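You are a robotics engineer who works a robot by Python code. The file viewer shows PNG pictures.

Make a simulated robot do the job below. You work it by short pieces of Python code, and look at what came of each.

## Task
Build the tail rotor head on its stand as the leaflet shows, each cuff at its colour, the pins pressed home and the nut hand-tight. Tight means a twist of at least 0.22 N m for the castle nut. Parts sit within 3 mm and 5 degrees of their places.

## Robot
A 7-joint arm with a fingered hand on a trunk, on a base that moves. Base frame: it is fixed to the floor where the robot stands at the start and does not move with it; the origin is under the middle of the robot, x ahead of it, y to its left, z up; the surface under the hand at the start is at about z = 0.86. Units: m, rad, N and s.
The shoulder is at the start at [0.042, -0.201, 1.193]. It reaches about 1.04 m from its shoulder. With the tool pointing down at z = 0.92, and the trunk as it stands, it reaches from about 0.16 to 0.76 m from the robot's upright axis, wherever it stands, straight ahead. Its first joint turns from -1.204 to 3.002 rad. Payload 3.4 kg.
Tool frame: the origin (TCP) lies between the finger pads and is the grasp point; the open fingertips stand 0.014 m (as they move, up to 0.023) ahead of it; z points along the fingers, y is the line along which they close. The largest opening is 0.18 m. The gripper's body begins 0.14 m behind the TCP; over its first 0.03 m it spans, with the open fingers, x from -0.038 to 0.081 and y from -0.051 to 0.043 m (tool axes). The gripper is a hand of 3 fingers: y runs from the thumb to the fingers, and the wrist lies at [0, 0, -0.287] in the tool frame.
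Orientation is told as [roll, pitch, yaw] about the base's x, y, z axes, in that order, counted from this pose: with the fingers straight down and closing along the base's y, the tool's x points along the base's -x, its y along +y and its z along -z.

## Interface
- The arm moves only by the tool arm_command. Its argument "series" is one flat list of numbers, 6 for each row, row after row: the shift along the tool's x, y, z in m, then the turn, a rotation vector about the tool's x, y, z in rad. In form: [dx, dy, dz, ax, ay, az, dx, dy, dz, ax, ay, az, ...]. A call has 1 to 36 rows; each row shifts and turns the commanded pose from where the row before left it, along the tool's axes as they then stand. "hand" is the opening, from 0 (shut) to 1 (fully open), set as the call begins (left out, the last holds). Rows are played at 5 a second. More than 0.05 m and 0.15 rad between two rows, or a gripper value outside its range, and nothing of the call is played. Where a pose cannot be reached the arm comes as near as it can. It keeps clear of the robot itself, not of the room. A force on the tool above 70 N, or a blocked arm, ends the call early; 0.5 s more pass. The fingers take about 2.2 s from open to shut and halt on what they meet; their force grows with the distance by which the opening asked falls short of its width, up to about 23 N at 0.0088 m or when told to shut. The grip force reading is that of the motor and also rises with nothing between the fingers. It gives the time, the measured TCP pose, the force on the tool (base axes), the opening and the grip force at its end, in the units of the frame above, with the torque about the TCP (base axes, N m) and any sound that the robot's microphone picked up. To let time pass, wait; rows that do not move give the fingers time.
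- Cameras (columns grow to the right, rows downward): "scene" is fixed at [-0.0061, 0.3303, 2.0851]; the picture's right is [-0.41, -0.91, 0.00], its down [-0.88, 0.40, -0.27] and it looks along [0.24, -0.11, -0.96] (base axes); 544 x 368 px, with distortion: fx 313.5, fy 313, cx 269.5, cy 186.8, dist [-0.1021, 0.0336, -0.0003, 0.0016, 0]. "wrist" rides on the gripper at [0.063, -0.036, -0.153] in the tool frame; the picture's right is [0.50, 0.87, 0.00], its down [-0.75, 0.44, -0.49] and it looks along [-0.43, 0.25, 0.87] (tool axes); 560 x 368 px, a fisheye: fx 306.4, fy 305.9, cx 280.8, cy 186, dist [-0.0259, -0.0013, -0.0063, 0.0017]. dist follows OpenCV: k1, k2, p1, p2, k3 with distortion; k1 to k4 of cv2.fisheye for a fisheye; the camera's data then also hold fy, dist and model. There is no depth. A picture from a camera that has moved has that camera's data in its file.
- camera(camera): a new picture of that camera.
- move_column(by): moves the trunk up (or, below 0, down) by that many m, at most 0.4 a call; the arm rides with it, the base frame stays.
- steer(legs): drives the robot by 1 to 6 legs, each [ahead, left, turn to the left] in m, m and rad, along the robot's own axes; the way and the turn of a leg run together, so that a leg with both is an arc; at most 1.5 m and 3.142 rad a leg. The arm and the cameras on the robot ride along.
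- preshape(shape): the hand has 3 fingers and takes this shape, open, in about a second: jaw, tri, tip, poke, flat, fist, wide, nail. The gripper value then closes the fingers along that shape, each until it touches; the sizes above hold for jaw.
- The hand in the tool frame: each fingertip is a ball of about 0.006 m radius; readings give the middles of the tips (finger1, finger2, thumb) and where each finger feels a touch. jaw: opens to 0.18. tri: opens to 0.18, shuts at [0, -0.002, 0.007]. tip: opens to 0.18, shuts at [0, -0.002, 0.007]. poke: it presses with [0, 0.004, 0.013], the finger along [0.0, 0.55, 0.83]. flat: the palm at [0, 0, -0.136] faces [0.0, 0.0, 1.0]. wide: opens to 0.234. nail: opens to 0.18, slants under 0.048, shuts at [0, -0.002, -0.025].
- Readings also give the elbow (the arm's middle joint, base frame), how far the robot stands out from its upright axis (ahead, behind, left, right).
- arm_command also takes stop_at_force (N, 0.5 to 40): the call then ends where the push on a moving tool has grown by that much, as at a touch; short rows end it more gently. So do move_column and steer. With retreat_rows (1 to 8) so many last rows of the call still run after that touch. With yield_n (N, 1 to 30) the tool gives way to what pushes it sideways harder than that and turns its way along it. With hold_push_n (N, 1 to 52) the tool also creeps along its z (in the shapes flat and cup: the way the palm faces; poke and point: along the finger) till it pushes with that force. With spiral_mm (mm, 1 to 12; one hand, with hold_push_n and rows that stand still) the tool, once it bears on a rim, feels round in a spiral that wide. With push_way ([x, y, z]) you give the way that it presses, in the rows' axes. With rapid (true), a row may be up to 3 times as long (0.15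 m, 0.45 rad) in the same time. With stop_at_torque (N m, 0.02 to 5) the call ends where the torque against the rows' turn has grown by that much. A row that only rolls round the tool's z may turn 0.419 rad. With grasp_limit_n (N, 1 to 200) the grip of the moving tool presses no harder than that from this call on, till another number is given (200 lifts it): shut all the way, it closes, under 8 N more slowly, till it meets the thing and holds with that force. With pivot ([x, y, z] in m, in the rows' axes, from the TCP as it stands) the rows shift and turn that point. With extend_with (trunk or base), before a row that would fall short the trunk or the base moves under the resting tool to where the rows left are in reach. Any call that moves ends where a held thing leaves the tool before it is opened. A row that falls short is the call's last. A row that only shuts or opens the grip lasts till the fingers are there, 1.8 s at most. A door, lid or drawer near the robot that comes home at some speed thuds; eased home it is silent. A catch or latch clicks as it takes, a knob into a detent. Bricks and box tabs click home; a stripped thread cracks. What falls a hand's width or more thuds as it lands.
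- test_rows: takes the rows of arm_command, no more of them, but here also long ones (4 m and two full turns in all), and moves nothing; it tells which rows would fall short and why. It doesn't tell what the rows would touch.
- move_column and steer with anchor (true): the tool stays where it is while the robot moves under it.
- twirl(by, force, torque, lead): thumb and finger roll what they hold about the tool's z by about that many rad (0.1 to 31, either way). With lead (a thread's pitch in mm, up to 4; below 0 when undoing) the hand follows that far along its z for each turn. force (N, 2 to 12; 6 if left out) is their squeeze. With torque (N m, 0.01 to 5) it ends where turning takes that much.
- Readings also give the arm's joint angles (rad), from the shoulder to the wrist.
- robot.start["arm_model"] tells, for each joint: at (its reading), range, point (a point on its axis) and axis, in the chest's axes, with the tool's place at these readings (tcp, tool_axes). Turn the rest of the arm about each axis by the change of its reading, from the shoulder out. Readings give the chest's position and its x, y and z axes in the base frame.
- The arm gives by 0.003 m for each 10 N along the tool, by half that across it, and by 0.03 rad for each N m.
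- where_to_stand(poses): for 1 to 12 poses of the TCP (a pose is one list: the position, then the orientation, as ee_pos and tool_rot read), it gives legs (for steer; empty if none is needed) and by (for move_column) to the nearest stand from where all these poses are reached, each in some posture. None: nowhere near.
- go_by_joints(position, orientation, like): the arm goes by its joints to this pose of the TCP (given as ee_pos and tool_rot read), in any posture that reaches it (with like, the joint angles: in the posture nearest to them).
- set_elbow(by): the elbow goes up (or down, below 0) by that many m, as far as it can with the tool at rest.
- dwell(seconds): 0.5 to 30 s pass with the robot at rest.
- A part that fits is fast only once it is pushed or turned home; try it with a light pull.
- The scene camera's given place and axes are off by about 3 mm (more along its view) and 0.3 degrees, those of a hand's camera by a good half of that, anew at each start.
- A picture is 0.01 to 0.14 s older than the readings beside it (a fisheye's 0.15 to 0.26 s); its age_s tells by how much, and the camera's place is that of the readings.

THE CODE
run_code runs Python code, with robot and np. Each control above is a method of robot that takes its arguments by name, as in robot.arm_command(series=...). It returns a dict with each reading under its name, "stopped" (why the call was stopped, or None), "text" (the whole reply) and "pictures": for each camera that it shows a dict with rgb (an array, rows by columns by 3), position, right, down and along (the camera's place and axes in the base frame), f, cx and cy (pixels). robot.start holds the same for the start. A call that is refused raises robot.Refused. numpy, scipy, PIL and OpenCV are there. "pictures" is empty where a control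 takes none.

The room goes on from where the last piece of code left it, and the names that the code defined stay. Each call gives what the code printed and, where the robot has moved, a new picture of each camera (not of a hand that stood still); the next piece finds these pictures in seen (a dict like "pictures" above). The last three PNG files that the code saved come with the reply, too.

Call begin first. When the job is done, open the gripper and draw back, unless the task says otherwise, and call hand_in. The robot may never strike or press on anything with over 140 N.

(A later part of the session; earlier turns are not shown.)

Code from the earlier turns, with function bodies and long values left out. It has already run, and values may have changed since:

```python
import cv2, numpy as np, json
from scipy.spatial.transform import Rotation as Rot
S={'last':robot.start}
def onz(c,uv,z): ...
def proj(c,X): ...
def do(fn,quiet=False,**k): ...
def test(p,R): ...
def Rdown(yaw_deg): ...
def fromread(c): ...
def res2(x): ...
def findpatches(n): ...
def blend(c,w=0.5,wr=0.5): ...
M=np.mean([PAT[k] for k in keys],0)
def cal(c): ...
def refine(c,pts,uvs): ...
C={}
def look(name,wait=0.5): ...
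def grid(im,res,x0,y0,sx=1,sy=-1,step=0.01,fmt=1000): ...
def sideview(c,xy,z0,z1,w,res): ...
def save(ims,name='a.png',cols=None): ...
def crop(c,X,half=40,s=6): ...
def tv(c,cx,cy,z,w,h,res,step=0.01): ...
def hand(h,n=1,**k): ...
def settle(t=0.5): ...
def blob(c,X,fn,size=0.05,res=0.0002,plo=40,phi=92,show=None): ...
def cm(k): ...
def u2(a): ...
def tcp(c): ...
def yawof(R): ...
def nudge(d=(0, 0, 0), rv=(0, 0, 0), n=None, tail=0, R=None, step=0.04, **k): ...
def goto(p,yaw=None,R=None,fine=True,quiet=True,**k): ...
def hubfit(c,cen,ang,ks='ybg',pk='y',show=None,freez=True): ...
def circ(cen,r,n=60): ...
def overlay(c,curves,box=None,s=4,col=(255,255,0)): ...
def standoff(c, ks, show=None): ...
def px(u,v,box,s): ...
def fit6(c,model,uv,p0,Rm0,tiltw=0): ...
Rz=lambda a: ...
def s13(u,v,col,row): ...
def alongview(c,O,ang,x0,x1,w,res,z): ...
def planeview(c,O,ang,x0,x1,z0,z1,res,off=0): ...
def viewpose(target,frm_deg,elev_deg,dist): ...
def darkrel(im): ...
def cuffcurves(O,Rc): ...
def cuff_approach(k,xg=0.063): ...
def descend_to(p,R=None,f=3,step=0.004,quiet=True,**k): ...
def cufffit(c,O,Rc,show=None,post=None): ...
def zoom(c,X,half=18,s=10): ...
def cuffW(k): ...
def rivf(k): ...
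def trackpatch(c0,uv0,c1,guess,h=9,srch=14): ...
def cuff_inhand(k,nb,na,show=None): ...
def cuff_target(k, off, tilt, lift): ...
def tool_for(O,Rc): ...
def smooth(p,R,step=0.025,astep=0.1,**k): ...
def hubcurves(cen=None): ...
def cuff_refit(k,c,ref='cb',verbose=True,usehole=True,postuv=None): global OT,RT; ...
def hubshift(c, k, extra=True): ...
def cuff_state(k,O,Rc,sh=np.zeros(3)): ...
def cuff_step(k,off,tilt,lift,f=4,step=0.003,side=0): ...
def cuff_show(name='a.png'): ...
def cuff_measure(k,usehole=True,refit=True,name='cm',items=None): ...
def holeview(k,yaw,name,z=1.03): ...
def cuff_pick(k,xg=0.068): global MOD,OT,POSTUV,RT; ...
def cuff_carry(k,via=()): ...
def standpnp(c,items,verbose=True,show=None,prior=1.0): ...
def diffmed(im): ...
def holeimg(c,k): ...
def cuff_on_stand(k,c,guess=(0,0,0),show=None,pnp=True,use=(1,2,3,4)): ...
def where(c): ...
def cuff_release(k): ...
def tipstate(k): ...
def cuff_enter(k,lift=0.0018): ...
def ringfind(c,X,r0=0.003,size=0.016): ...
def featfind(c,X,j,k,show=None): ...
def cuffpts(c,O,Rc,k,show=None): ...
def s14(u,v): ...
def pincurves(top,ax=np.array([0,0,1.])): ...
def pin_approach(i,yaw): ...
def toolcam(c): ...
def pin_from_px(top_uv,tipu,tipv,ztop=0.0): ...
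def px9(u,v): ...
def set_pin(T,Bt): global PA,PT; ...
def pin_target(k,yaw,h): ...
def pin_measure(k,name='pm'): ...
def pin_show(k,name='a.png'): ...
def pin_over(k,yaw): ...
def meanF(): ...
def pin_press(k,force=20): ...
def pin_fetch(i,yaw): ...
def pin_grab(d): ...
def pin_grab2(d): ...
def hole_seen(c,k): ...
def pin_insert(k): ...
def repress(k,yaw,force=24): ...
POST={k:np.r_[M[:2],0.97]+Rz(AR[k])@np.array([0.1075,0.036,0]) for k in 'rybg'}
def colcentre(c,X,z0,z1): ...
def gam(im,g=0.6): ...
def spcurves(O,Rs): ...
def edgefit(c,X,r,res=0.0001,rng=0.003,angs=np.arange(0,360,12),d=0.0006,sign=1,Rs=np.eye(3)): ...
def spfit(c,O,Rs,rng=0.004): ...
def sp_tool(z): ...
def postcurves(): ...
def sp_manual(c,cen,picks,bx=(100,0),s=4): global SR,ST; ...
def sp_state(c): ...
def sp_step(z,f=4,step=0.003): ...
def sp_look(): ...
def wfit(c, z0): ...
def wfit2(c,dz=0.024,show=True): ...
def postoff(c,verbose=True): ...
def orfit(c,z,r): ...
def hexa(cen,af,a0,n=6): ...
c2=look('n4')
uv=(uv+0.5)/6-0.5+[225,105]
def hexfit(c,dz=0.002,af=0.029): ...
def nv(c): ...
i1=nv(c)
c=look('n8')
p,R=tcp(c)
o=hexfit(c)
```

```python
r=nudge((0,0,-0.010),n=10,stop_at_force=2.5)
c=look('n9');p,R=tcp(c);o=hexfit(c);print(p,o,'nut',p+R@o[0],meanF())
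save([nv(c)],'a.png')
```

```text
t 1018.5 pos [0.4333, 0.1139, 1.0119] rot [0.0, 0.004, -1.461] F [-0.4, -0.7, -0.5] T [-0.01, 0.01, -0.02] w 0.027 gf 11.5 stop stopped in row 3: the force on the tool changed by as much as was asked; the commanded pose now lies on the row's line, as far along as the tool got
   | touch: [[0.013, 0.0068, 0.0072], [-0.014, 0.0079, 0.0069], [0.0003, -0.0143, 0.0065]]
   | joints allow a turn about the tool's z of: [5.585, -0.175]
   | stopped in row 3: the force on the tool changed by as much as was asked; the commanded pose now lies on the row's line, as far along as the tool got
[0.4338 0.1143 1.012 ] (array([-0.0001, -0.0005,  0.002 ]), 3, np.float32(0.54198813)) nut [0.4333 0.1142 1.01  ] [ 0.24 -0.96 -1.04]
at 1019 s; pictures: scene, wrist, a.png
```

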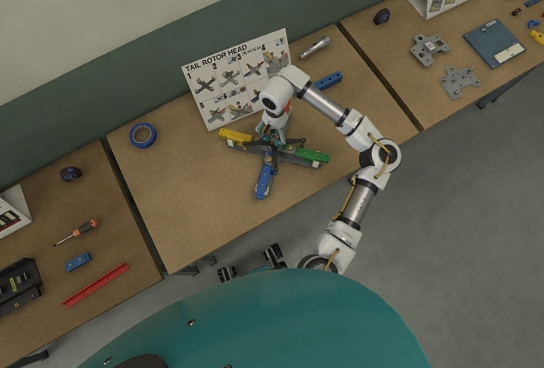

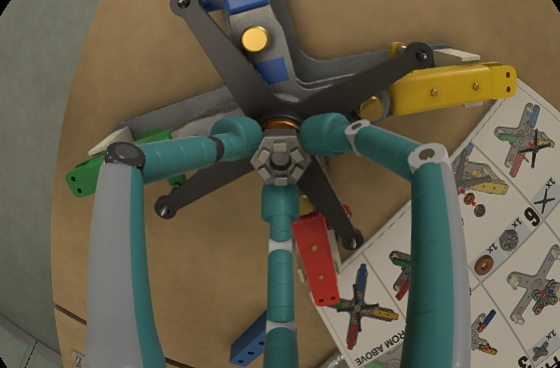

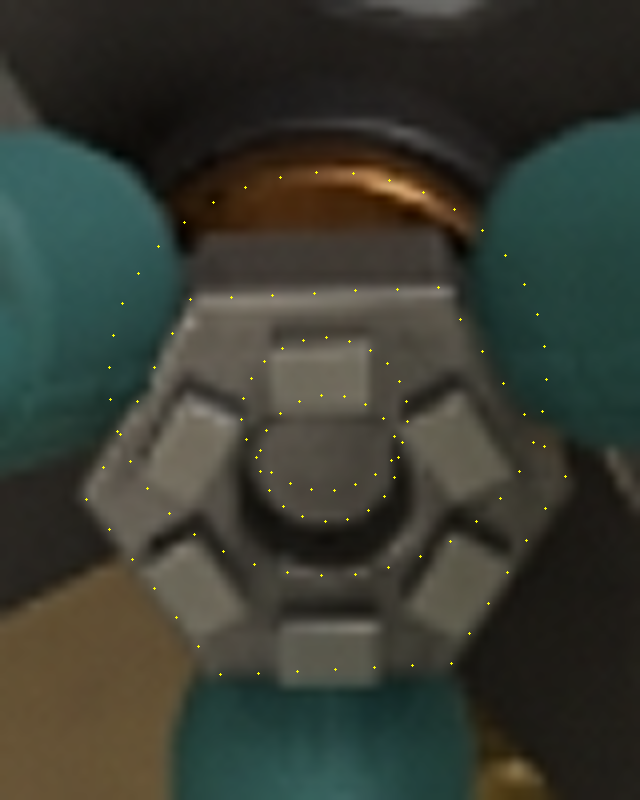

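```python
def rep(tag=''):
    c=look('_');p,R=tcp(c);r=S['last']
    print(tag,'p',p.round(4),'yaw',round(yawof(R),1),'F',meanF(),'T',r['ft_torque'],'w',r['grip_width'],'gf',r['gripper_force']);return c
r=do('arm_command',series=[0,0,0,0,0,0]*5,hold_push_n=3);rep('pushed')
for i in range(3):
    r=do('arm_command',series=[0,0,0,0,0,0.15]*7,hold_push_n=3,stop_at_torque=0.2)
    c=rep(i)
    if r['stopped']: break
save([nv(c)],'a.png')
```

```text
t 1020.2 pos [0.4334, 0.1141, 1.0114] rot [0.0, 0.004, -1.459] F [-0.3, -2.0, 4.0] T [-0.03, 0.04, 0.04] w 0.027 gf 12.1 stop None
   | mean force: [-0.01, -1.44, 1.91]
   | touch: [[0.0131, 0.0075, 0.0067], [-0.0143, 0.0072, 0.0075], [-0.0005, -0.0149, 0.007]]
   | joints allow a turn about the tool's z of: [5.585, -0.175]
pushed p [0.4336 0.1147 1.0115] yaw -83.7 F [ 0.13 -2.71  3.17] T [-0.03, 0.01, 0.04] w 0.027 gf 12.3
t 1022.8 pos [0.4335, 0.1153, 1.0119] rot [0.002, 0.002, -2.514] F [1.2, -2.7, 3.0] T [0.01, 0.0, 0.03] w 0.0271 gf 12.2 stop None
   | touch: [[0.0126, 0.0077, 0.0059], [-0.0141, 0.0079, 0.0071], [0.0002, -0.0143, 0.0068]]
   | joints allow a turn about the tool's z of: [4.538, -1.222]
0 p [0.4333 0.1147 1.0116] yaw -144.2 F [ 0.82 -1.79  3.08] T [-0.04, -0.04, 0.02] w 0.0271 gf 11.9
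t 1025.3 pos [0.4339, 0.1148, 1.0117] rot [-0.002, 0.001, 2.722] F [1.3, -2.2, 3.4] T [0.02, -0.02, 0.04] w 0.027 gf 11.5 stop None
   | touch: [[0.0136, 0.0071, 0.0063], [-0.0131, 0.0079, 0.0067], [-0.0005, -0.0148, 0.0073]]
   | joints allow a turn about the tool's z of: [3.491, -2.269]
1 p [0.4339 0.1144 1.0114] yaw 155.9 F [ 2.   -2.07  3.17] T [-0.03, 0.0, 0.02] w 0.027 gf 11.9
t 1027.9 pos [0.4333, 0.1148, 1.0103] rot [0.0, -0.001, 1.674] F [1.7, -2.3, 1.8] T [-0.05, 0.0, 0.06] w 0.0276 gf 12.0 stop None
   | touch: [[0.0126, 0.0067, 0.0054], [-0.0138, 0.0067, 0.0073], [-0.0003, -0.0147, 0.0067]]
   | joints allow a turn about the tool's z of: [2.443, -3.316]
2 p [0.4332 0.1141 1.0111] yaw 95.7 F [ 1.21 -2.51  2.07] T [-0.02, -0.01, 0.06] w 0.0276 gf 11.9
at 1028 s; pictures: scene, wrist, a.png
```

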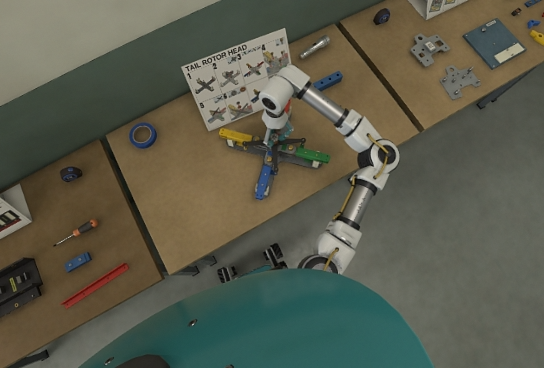

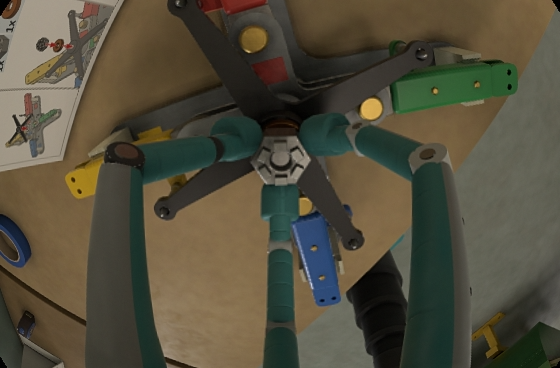

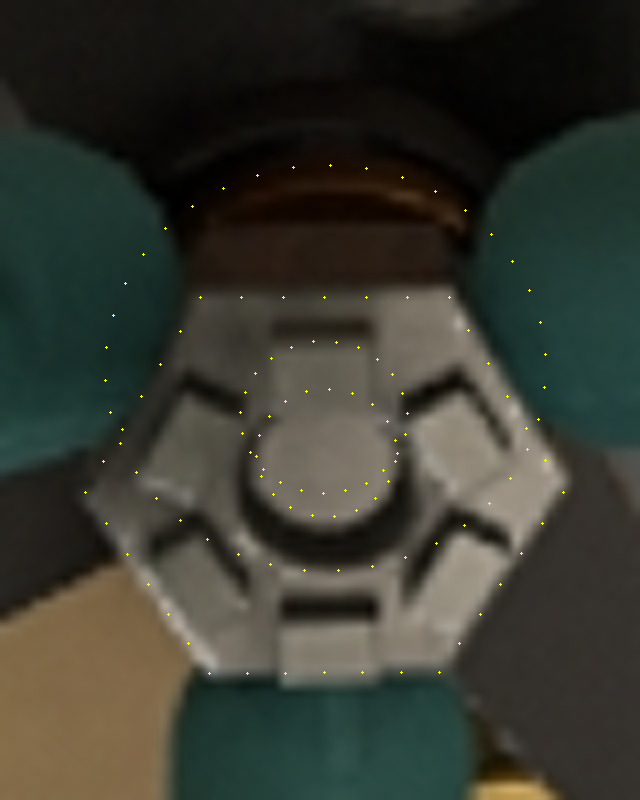

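```python
nudge((0.0003,-0.0006,0),n=1,quiet=True);rep('eased')
for i in range(2):
    r=do('arm_command',series=[0,0,0,0,0,0.15]*7,hold_push_n=3,stop_at_torque=0.2,quiet=True)
    c=rep(i)
    if r['stopped']: break
print(S['last']['text'])
save([nv(c)],'a.png')
```

```text
eased p [0.4331 0.114  1.0111] yaw 95.7 F [ 1.86 -2.73  2.33] T [-0.01, -0.04, 0.04] w 0.0276 gf 11.6
0 p [0.4329 0.1145 1.0115] yaw 35.7 F [ 0.81 -2.5   1.47] T [0.02, -0.03, 0.01] w 0.0279 gf 12.5
1 p [0.433  0.1154 1.0111] yaw -24.4 F [-1.05 -1.13  0.7 ] T [-0.03, -0.03, 0.06] w 0.0281 gf 12.7
t: 1034.4
ee_pos: [0.433, 0.1151, 1.0111]
tool_rot: [0.001, 0.004, -0.427]
force: [-1.2, -1.4, 1.3]
mean force: [-1.05, -1.13, 0.7]
ft_torque: [-0.03, -0.03, 0.06]
grip_width: 0.0281
gripper_force: 12.7
shape: tip
fingertips: [[0.016, 0.0086, 0.0062], [-0.0175, 0.0086, 0.0066], [0.0001, -0.0195, 0.0069]]
touch: [[0.013, 0.007, 0.0055], [-0.0142, 0.0066, 0.0062], [0.0002, -0.0154, 0.0067]]
joint angles: [1.646, 1.023, -1.326, 1.588, -1.562, 1.826, 2.564]
elbow: [0.1602, -0.0924, 1.2147]
trunk travel left (down, up): [-0.309, 0.234]
robot x, y, heading: [-0.1071, 0.4218, -0.002]
stands out: [0.629, 0.277, 0.27, 0.596]
chest position: [-0.0851, 0.4131, 1.2019]
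chest axes: [[0.9977, -0.0011, -0.0673], [0.0015, 1.0, 0.0055], [0.0673, -0.0056, 0.9977]]
at 1034 s; pictures: scene, wrist, a.png
```

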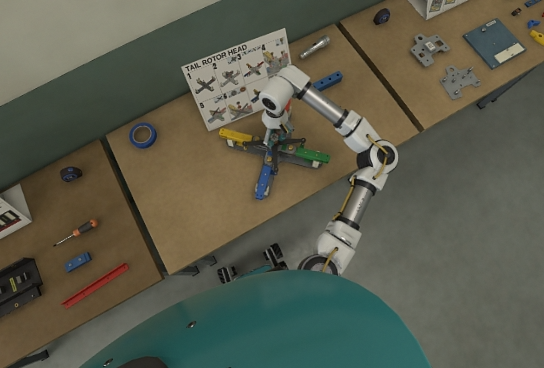

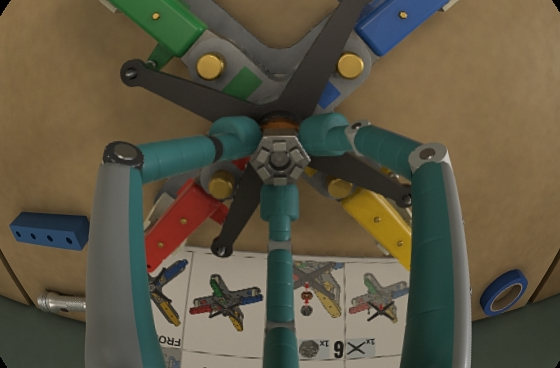

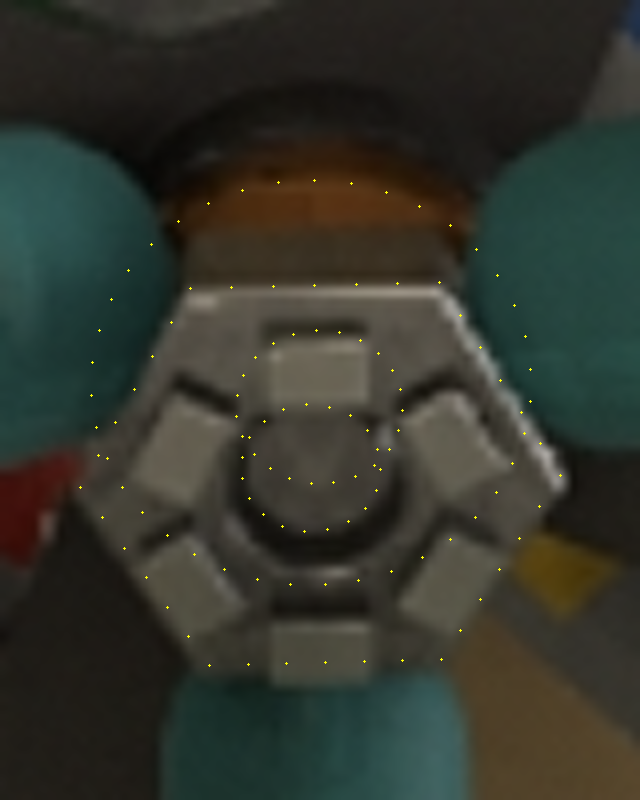

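```python
nudge((0,0,0.002),n=2,quiet=True);c=rep('pull')
nudge((0,0,-0.001),n=1,quiet=True);c=rep('back')
hand(0.25,3,quiet=True);c=rep('open')
ia=nv(c)
do('arm_command',series=[0,0,0,0,0,-np.radians(300)/15]*15,quiet=True);c=rep('turned back')
print(hexfit(c))
save([ia,nv(c)],'a.png')
```

```text
pull p [0.4329 0.1154 1.0115] yaw -24.4 F [-0.32 -1.19 -2.85] T [-0.02, -0.04, 0.03] w 0.0281 gf 12.2
back p [0.4328 0.1153 1.011 ] yaw -24.4 F [2.06 0.01 0.1 ] T [-0.04, -0.04, 0.03] w 0.0281 gf 11.5
open p [0.4328 0.1148 1.0096] yaw -24.4 F [-0.14 -0.01 -0.11] T [-0.04, 0.01, -0.03] w 0.0437 gf 0.0
turned back p [0.4341 0.1152 1.0094] yaw -84.1 F [-0.04  0.25  0.  ] T [0.0, -0.01, -0.02] w 0.0437 gf 0.0
(array([-0.0002, -0.0007,  0.002 ]), 0, np.float32(0.5004826))
at 1043 s; pictures: scene, wrist, a.png
```

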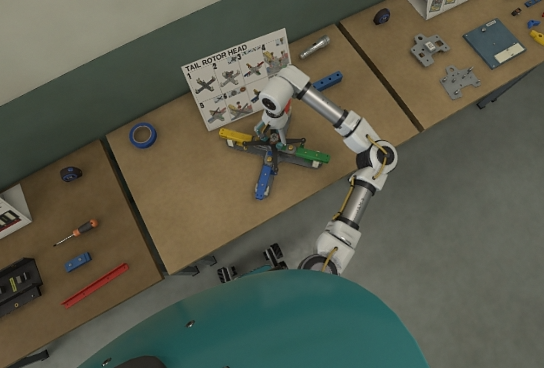

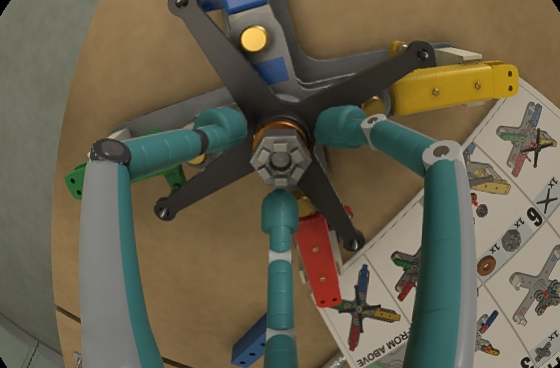

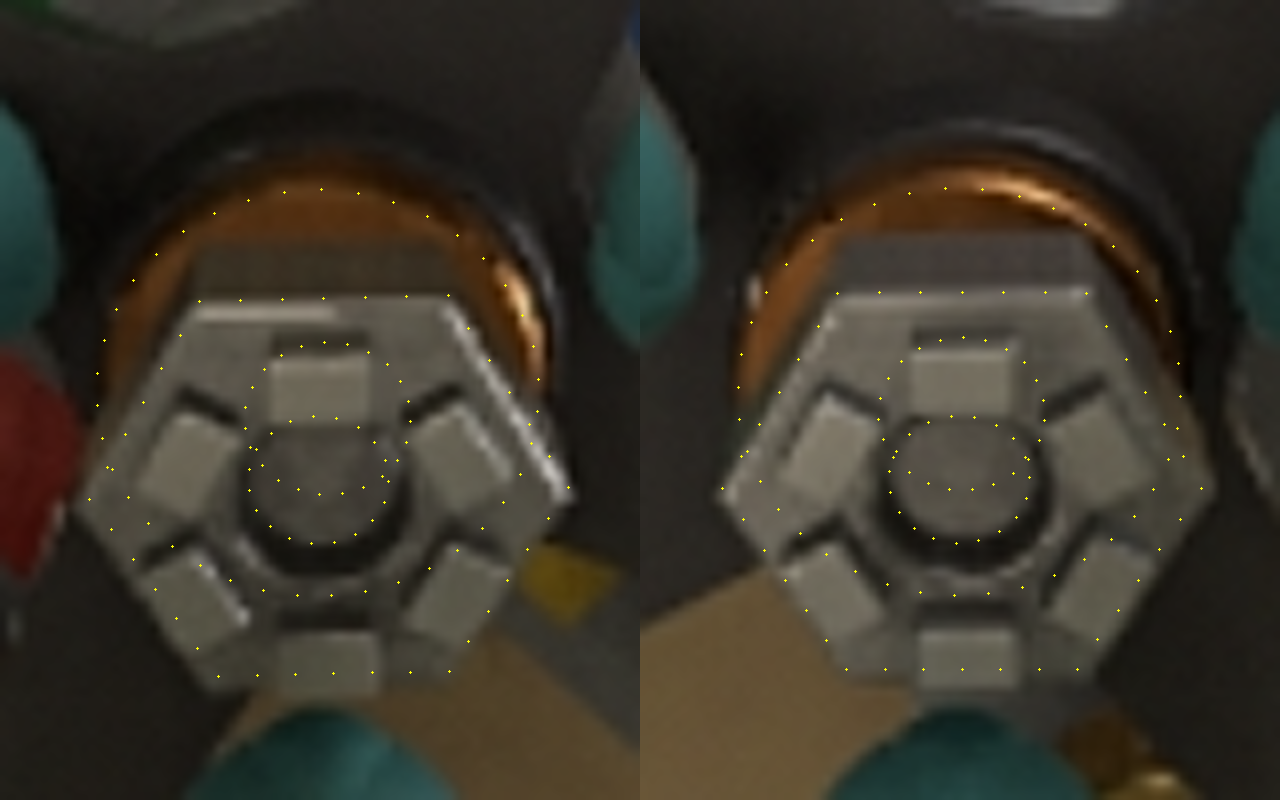

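```python
def centre(z):
    p,R=tcp(look('_'));d=np.array([M[0]-0.0002,M[1]+0.0002,z])-p
    rv=Rot.from_matrix(Rdown(yawof(R))@R.T).as_rotvec()
    if np.linalg.norm(d)>0.0005: nudge(d,rv,n=1,quiet=True);settle()
def stroke(deg,pitch,tq=0.15,n=20):
    a=np.radians(deg)/n
    r=do('arm_command',series=[0,0,pitch*deg/360/n,0,0,a]*n,stop_at_torque=tq,quiet=True);return r
centre(1.012);rep('centred')
hand(0,3,grasp_limit_n=7,quiet=True);hand(0,1,grasp_limit_n=12,quiet=True);rep('gripped');print(S['last'].get('touch'))
r=stroke(300,0.002);c=rep('stroke')
ia=nv(c)
hand(0.25,3,quiet=True);c=rep('open')
save([ia,nv(c)],'a.png')
```

```text
centred p [0.433  0.1129 1.0123] yaw -84.2 F [ 0.09 -0.16 -0.06] T [0.01, 0.01, -0.01] w 0.0437 gf 0.0
gripped p [0.4333 0.1131 1.0123] yaw -84.2 F [-2.42  0.31 -0.16] T [0.03, 0.02, 0.0] w 0.0254 gf 10.7
[[0.0138, 0.0085, 0.0069], [-0.0131, 0.0081, 0.0068], [-0.0001, -0.0146, 0.0067]]
stroke p [0.4344 0.1128 1.011 ] yaw -24.3 F [ 1.71 -1.11 -0.17] T [-0.04, 0.03, 0.04] w 0.025 gf 8.6
open p [0.4336 0.1124 1.0108] yaw -24.4 F [ 0.14 -0.4   0.05] T [0.04, -0.01, -0.03] w 0.0445 gf 0.1
at 1056 s; pictures: scene, wrist, a.png
```

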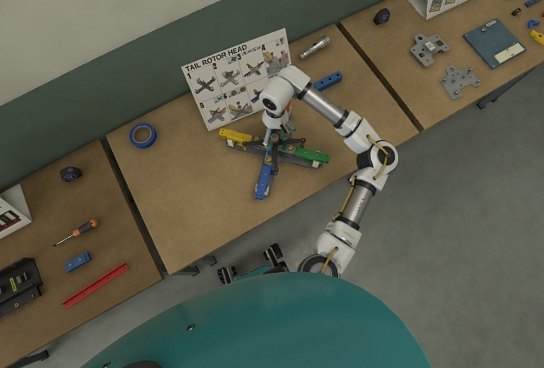

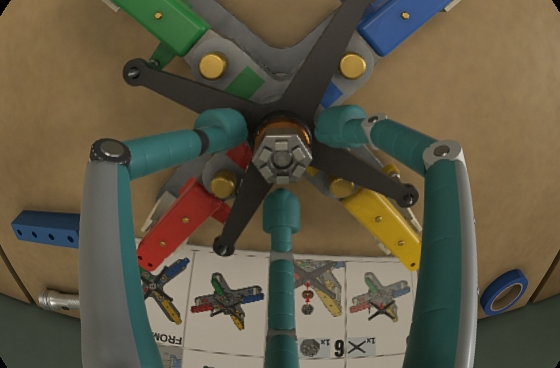

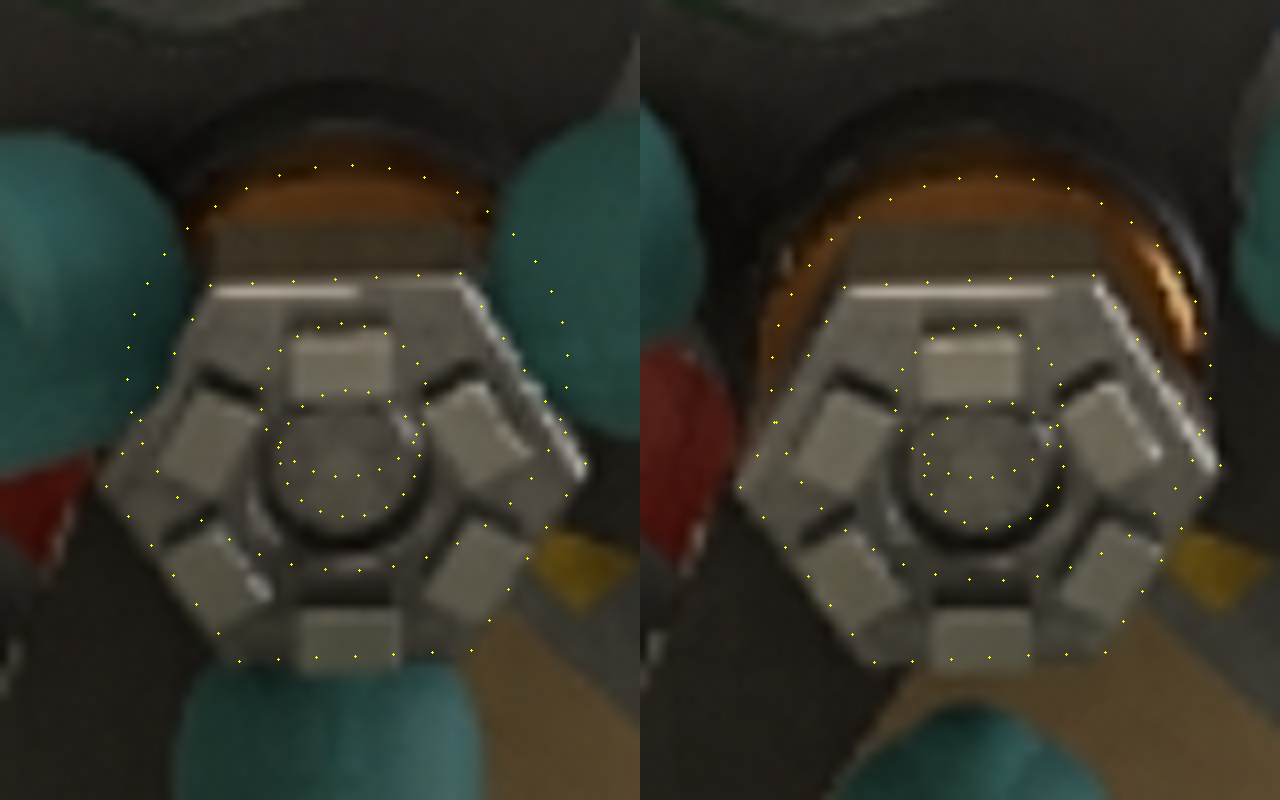

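```python
def centre(z,g=0.6):
    ps=[tcp(look('_'))[0],np.array(S['last']['ee_pos'])];p=np.mean(ps,0);R=tcp(C['_'])[1]
    d=np.array([M[0]-0.0002,M[1]+0.0002,z])-p
    rv=Rot.from_matrix(Rdown(yawof(R))@R.T).as_rotvec()
    nudge(d*g,rv*g,n=1,quiet=True);settle()
zt=1.0105;ims=[]
for k in range(3):
    do('arm_command',series=[0,0,0,0,0,-np.radians(300)/15]*15,quiet=True);settle()
    centre(zt);c=rep('centred');print(hexfit(c,0.0035))
    hand(0,3,grasp_limit_n=7,quiet=True);hand(0,1,grasp_limit_n=12,quiet=True);rep('gripped')
    r=stroke(300,0.002);c=rep('stroke');ims.append(nv(c))
    if r['stopped']: break
    zt-=0.00167
    hand(0.25,3,quiet=True)
save(ims,'a.png')
```

```text
centred p [0.4319 0.1143 1.0099] yaw -84.5 F [-0.11 -0.25  0.06] T [-0.01, 0.05, 0.0] w 0.0445 gf 0.1
(array([-0.    ,  0.0014,  0.0035]), 3, np.float32(0.49523243))
gripped p [0.4322 0.1142 1.0099] yaw -84.5 F [-0.92  1.91 -0.1 ] T [0.02, -0.01, -0.01] w 0.0253 gf 12.0
stroke p [0.433  0.1133 1.0078] yaw -24.3 F [ 0.7  -1.6  -0.16] T [0.03, -0.04, 0.05] w 0.0263 gf 11.8
centred p [0.4325 0.1145 1.0085] yaw -84.5 F [ 0.35 -0.37 -0.21] T [0.01, 0.05, 0.06] w 0.0454 gf 0.1
(array([ 0.0001, -0.0002,  0.0035]), 0, np.float32(0.52196366))
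gripped p [0.4334 0.1143 1.0076] yaw -84.5 F [-0.97  0.2   0.1 ] T [0.0, 0.0, 0.01] w 0.026 gf 8.7
stroke p [0.4338 0.1144 1.007 ] yaw -24.2 F [ 0.54 -1.91 -0.09] T [0.01, -0.01, 0.01] w 0.027 gf 8.4
centred p [0.4338 0.1135 1.0068] yaw -84.6 F [ 0.15 -0.16  0.06] T [0.03, 0.02, -0.04] w 0.0447 gf 0.2
(array([ 0.0006, -0.0007,  0.0035]), 1.5, np.float32(0.5436266))
gripped p [0.4338 0.1136 1.0064] yaw -84.6 F [-0.47  0.88  0.32] T [0.02, -0.01, -0.01] w 0.027 gf 8.3
t 1101.3 pos [0.4336, 0.1141, 1.0047] rot [-0.001, -0.002, -0.313] F [0.4, 1.0, 0.0] T [0.05, -0.02, 0.19] w 0.0275 gf 11.7 stop stopped in row 20: the torque grew by the amount asked; the commanded pose is now the measured one
   | touch: [[0.0145, 0.0066, 0.0069], [-0.0135, 0.0081, 0.0071], [0.0014, -0.0153, 0.0062]]
   | joints allow a turn about the tool's z of: [0.524, -5.411]
   | stopped in row 20: the torque grew by the amount asked; the commanded pose is now the measured one
stroke p [0.4338 0.1139 1.0045] yaw -17.6 F [0.85 1.3  0.47] T [0.0, 0.0, 0.18] w 0.0276 gf 12.1
at 1102 s; pictures: scene, wrist, a.png
```

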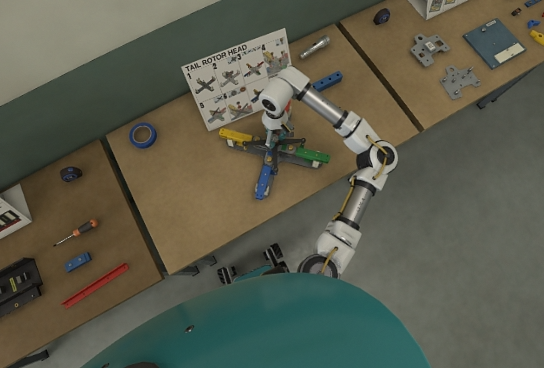

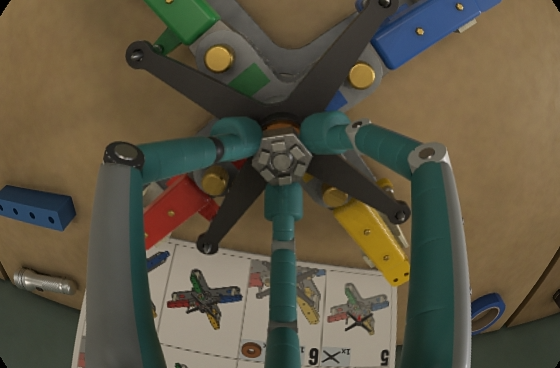

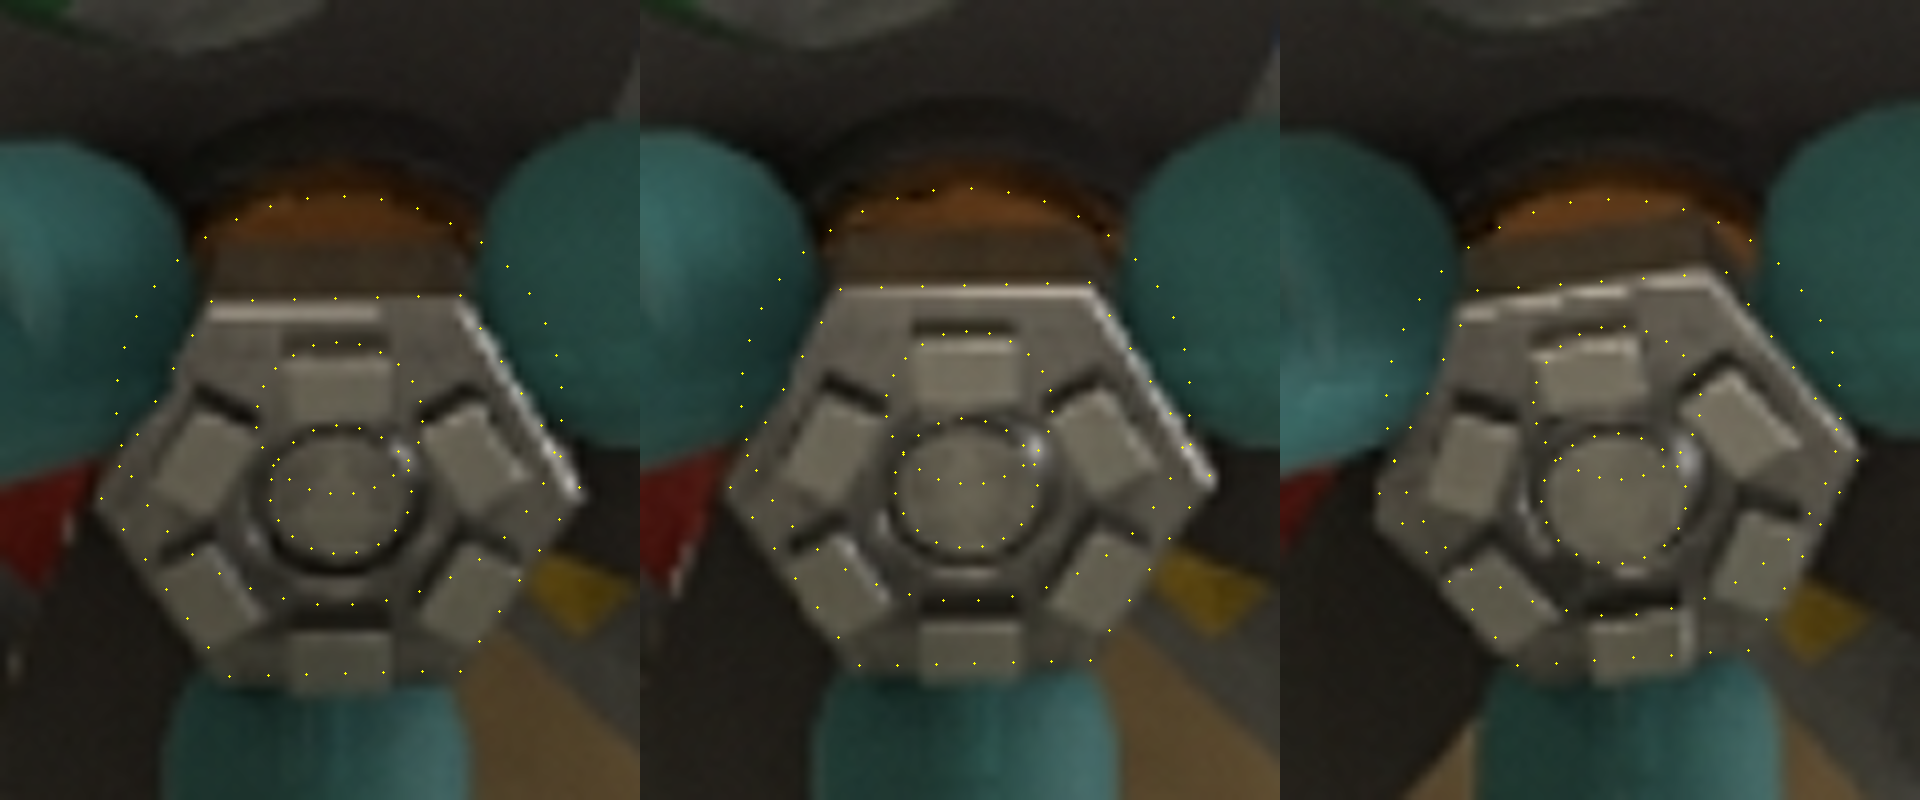

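```python
hand(0.25,3,quiet=True)
do('arm_command',series=[0,0,0,0,0,-np.radians(129)/9]*9,quiet=True);settle()
centre(1.0058);c=rep('centred')
def hexfit2(c,z=1.002,af=0.029,a0=None):
    g=cv2.GaussianBlur(np.log(c['rgb'].astype(np.float32).mean(2)+8),(0,0),0.5)
    def sc(x,y,a):
        cen=np.array([M[0]+x,M[1]+y,z])
        def s(af_):
            uv=proj(c,hexa(cen,af_,a,8)).astype(np.float32)
            return cv2.remap(g,uv[None,:,0],uv[None,:,1],cv2.INTER_LINEAR)[0]
        return np.sqrt(np.clip(s(af-0.001)-s(af+0.001),0,None)).mean()
    b=max(((sc(x,y,a),x,y,a) for x in np.arange(-.0015,.0016,.0005) for y in np.arange(-.0015,.0016,.0005) for a in np.arange(0,60,3)))
    b=max(((sc(b[1]+x,b[2]+y,b[3]+a),b[1]+x,b[2]+y,b[3]+a) for x in np.arange(-.0004,.00041,.0002) for y in np.arange(-.0004,.00041,.0002) for a in np.arange(-2,2.1,0.5)))
    return np.array([M[0]+b[1],M[1]+b[2],z]),b[3],b[0]
def nv2(c):
    o=hexfit2(c);print('hex',o,'grip yaw mod 60',(o[1]+210)%60)
    return overlay(c,[hexa(o[0],0.029,o[1]),hexa(o[0]-[0,0,0.013],0.029,o[1]),circ([M[0],M[1],1.004],0.005,16)],(240,100,320,200),8)
save([nv2(c)],'a.png')
```

```text
centred p [0.4338 0.1129 1.0052] yaw 110.8 F [-0.26  0.14  0.01] T [-0.02, 0.01, -0.01] w 0.0457 gf 0.1
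hex (array([0.4341, 0.1142, 1.002 ]), np.float64(21.5), np.float32(0.65742993)) grip yaw mod 60 51.5
at 1108 s; pictures: scene, wrist, a.png
```

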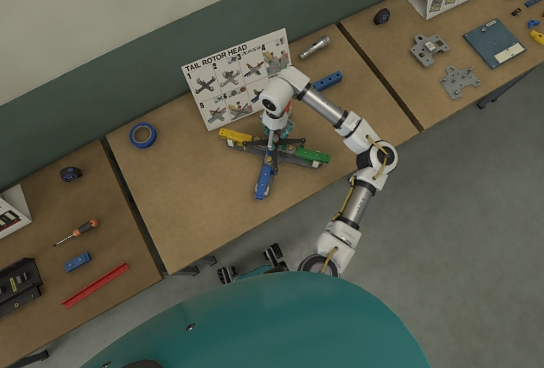

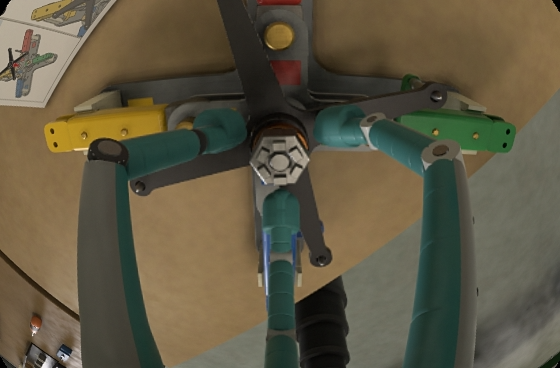

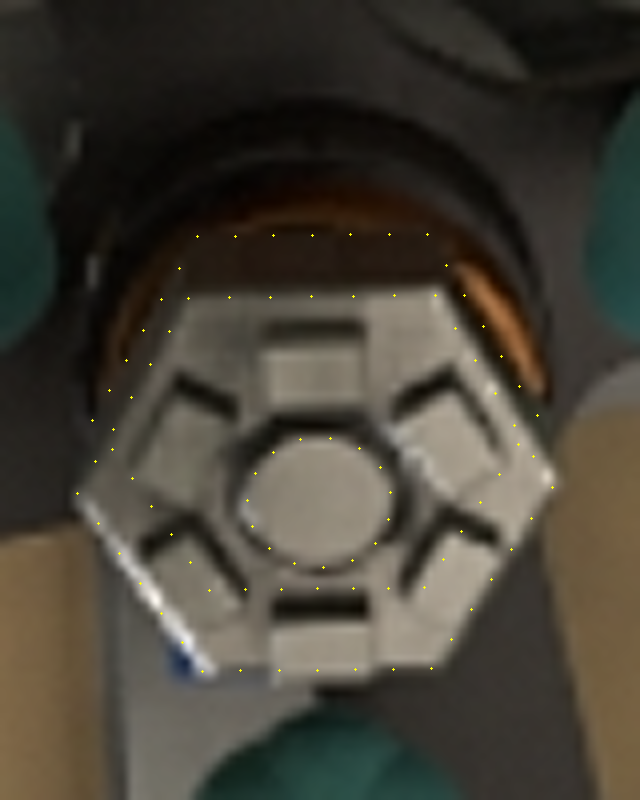

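```python
def tq(n=4):
    T=[];F=[]
    for i in range(n):
        r=settle();T.append(r['ft_torque']);F.append(meanF())
    return np.mean(T,0),np.mean(F,0)
nudge((0,0.0006,0.0006),n=1,quiet=True);settle()
T0,F0=tq(6);print('free',T0,F0)
hand(0,3,grasp_limit_n=7,quiet=True);hand(0,2,grasp_limit_n=200,quiet=True);rep('gripped');print(S['last'].get('touch'));print(tq())
for i in range(14):
    r=do('arm_command',series=[0,0,0,0,0,np.radians(3)],quiet=True)
    T,F=tq(3);c=look('_',0);p,R=tcp(c)
    print(i,'yaw',round(yawof(R),1),'Tz',round(T[2]-T0[2],3),'F',F.round(1),'nut',hexfit2(c)[1],'gf',S['last']['gripper_force'],[l for l in r['text'].split('\n') if 'sound' in l or 'hear' in l])
    if T[2]-T0[2]>0.32: break
save([nv2(c)],'a.png')
```

```text
free [-0.0083 -0.005  -0.    ] [ 0.075  -0.0033  0.055 ]
gripped p [0.4352 0.1134 1.005 ] yaw 110.7 F [0.76 0.66 0.26] T [-0.03, 0.04, -0.02] w 0.0288 gf 22.1
[[0.0118, 0.007, 0.0066], [-0.0131, 0.0078, 0.0065], [0.0, -0.0148, 0.0056]]
(array([-0.0175,  0.0425,  0.0025]), array([0.9525, 0.4825, 0.375 ]))
0 yaw 108.1 Tz 0.117 F [ 1.9  0.6 -0.3] nut 22.0 gf 23.0 []
1 yaw 105.4 Tz 0.21 F [ 1.4 -0.9  0. ] nut 21.0 gf 22.6 []
2 yaw 102.6 Tz 0.287 F [-1.3 -0.8 -0. ] nut 17.0 gf 23.1 []
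3 yaw 99.7 Tz 0.32 F [-2.5 -1.1  0.1] nut 14.5 gf 23.1 []
4 yaw 96.8 Tz 0.323 F [-0.5 -2.   0.1] nut 12.0 gf 22.9 []
hex (array([0.4341, 0.1145, 1.002 ]), np.float64(12.0), np.float32(0.5762351)) grip yaw mod 60 42.0
at 1128 s; pictures: scene, wrist, a.png
```

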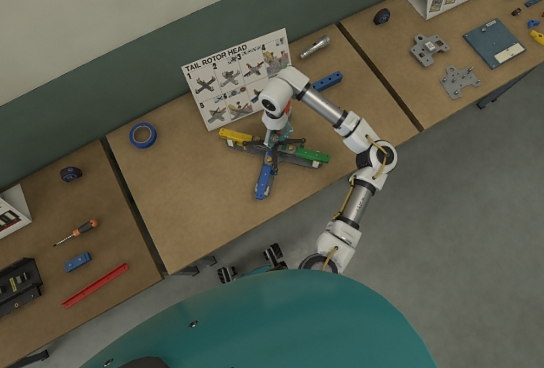

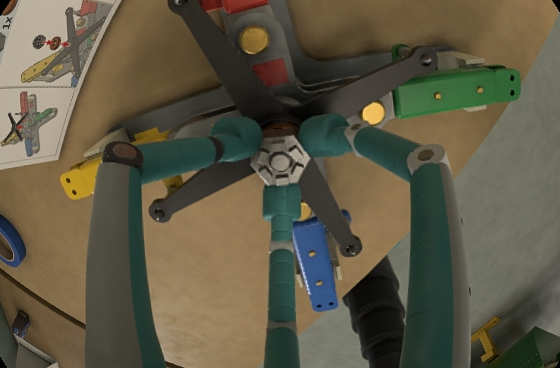

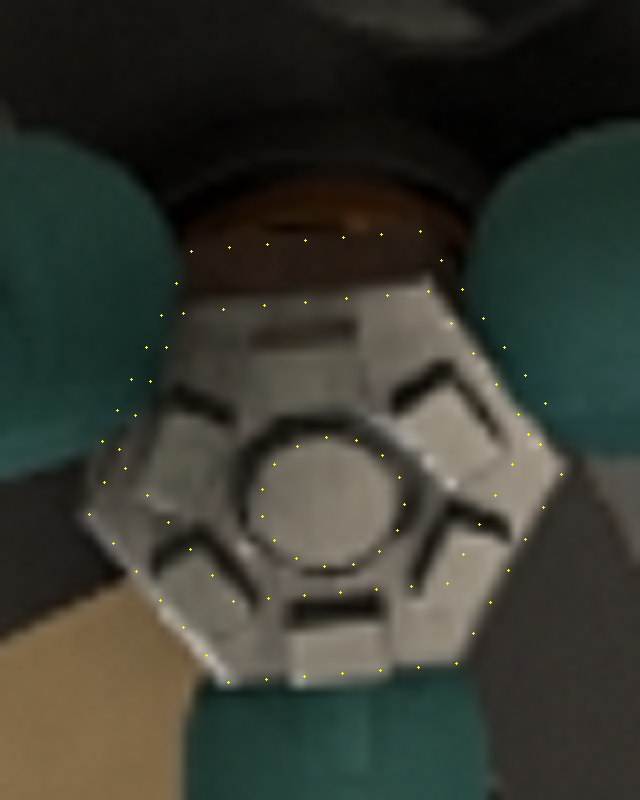

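```python
for i in range(3):
    r=do('arm_command',series=[0,0,0,0,0,np.radians(2.5)],quiet=True)
    T,F=tq(6);c=look('_',0);p,R=tcp(c)
    print(i,'yaw',round(yawof(R),1),'Tz',round(T[2]-T0[2],3),'F',F.round(1),'nut',hexfit2(c)[1],'gf',S['last']['gripper_force'])
    if T[2]-T0[2]>0.36: break
print(r['text'])
```

```text
0 yaw 94.4 Tz 0.373 F [ 0.6 -2.2 -0.1] nut 9.5 gf 23.3
t: 1128.2
ee_pos: [0.4346, 0.1134, 1.0054]
tool_rot: [0.003, 0.005, 1.65]
force: [0.7, -3.0, 0.2]
ft_torque: [-0.02, 0.01, 0.34]
grip_width: 0.0282
gripper_force: 23.1
shape: tip
fingertips: [[0.015, 0.0087, 0.0076], [-0.0156, 0.0105, 0.0058], [0.0, -0.0185, 0.0059]]
touch: [[0.0122, 0.0078, 0.0067], [-0.0131, 0.0082, 0.0063], [0.0005, -0.0157, 0.0063]]
joint angles: [1.606, 1.019, -1.288, 1.595, -1.59, 1.834, 0.492]
elbow: [0.1612, -0.0912, 1.2058]
joints allow a turn about the tool's z of: [2.443, -3.491]
trunk travel left (down, up): [-0.312, 0.23]
robot x, y, heading: [-0.1071, 0.4218, -0.002]
stands out: [0.63, 0.277, 0.27, 0.597]
chest position: [-0.0842, 0.414, 1.204]
chest axes: [[0.9978, -0.0011, -0.0664], [0.0015, 1.0, 0.0061], [0.0664, -0.0062, 0.9978]]
at 1131 s; pictures: scene, wrist
```

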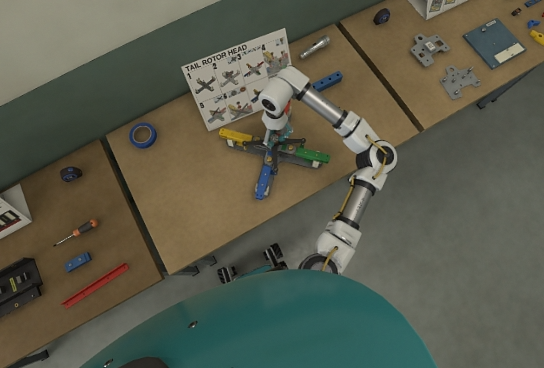

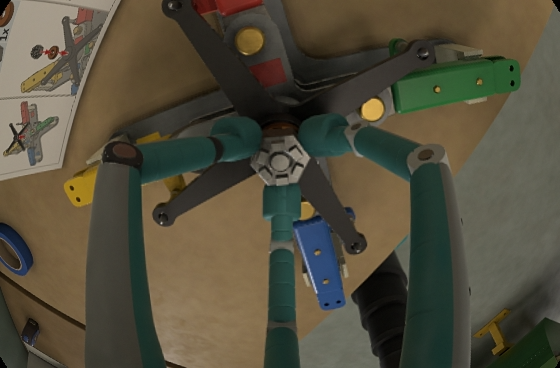

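```python
do('arm_command',series=[0,0,0,0,0,-np.radians(3)],quiet=True);print(tq(2))
hand(0.27,4,quiet=True);c=rep('open');print(hexfit2(c))
nudge((0,0,0.03),n=3,quiet=True);settle()
smooth([M[0],M[1],1.10],Rdown(150));settle()
do('preshape',shape='jaw',quiet=True);settle()
c=look('f1');print(hexfit2(c))
cs=[circ(np.r_[POST[k][:2],0.974],0.002,8) for k in 'rgby']
save([overlay(c,cs,(90,0,470,290),3)],'a.png')
```

```text
(array([-0.025,  0.01 ,  0.27 ]), array([-0.305, -2.71 , -0.2  ]))
open p [0.4341 0.114  1.0065] yaw 96.6 F [-0.03  0.12 -0.05] T [-0.02, 0.02, 0.04] w 0.049 gf 0.1
(array([0.434 , 0.1143, 1.002 ]), np.float64(9.0), np.float32(0.6156275))
(array([0.434 , 0.1145, 1.002 ]), np.float64(10.5), np.float32(0.7257395))
at 1143 s; pictures: scene, wrist, a.png
```

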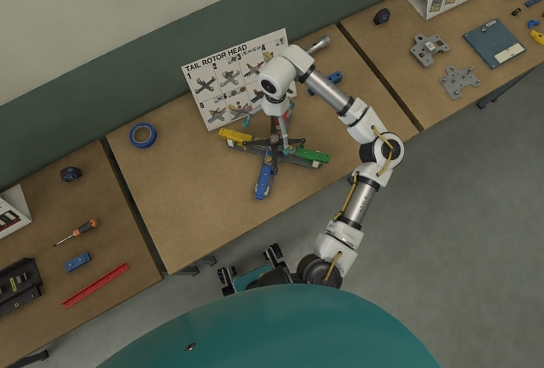

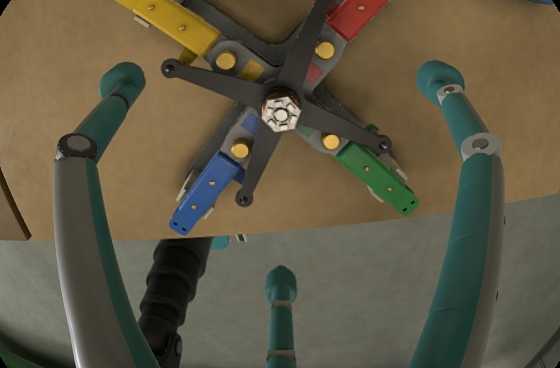

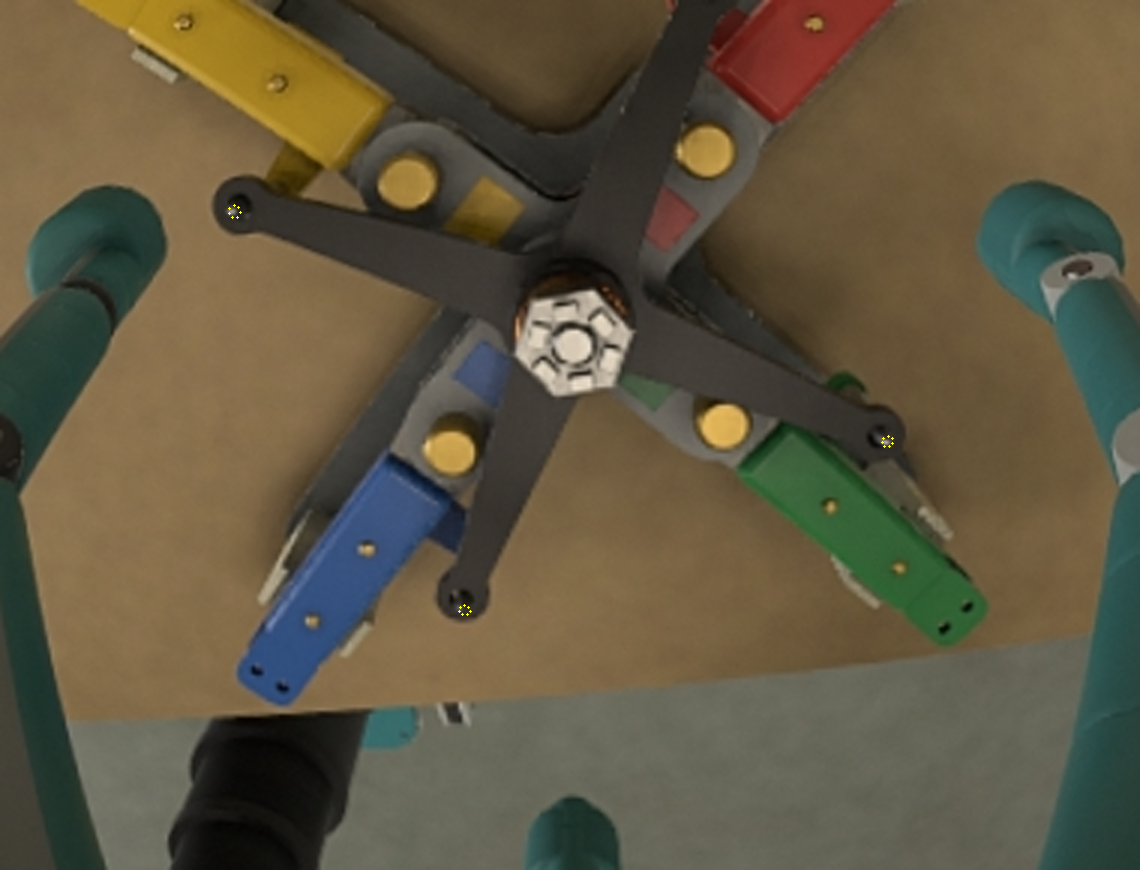

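```python
Rt=Rot.from_rotvec([-np.radians(38),0,0]).as_matrix()@Rdown(240)
print('tool z',Rt[:,2])
pt=np.array([M[0],0.27,1.06])
t=test(pt,Rt)
if 'every row' in t['text']:
    smooth([M[0],0.27,1.12],Rdown(240));settle()
    smooth(pt,Rt);settle(0.8)
    c=look('f2');print(c['position'],c['along'])
    u,v=proj(c,[M[0],M[1],0.96]).astype(int)
    save([overlay(c,[],(max(0,u-150),max(0,v-70),u+150,v+90),4)],'a.png')
    save([sideview(c,M,0.88,1.03,0.15,0.0002)],'b.png')
```

```text
tool z [ 0.     -0.6157 -0.788 ]
every row is in reach
fingertips at the last pose, as now bent (base frame): [[0.517, 0.303, 1.025], [0.434, 0.19, 1.114], [0.351, 0.303, 1.025]]
[0.4334 0.4211 1.1366] [ 0.0058 -0.9232 -0.3843]
at 1151 s; pictures: scene, wrist, a.png, b.png
```

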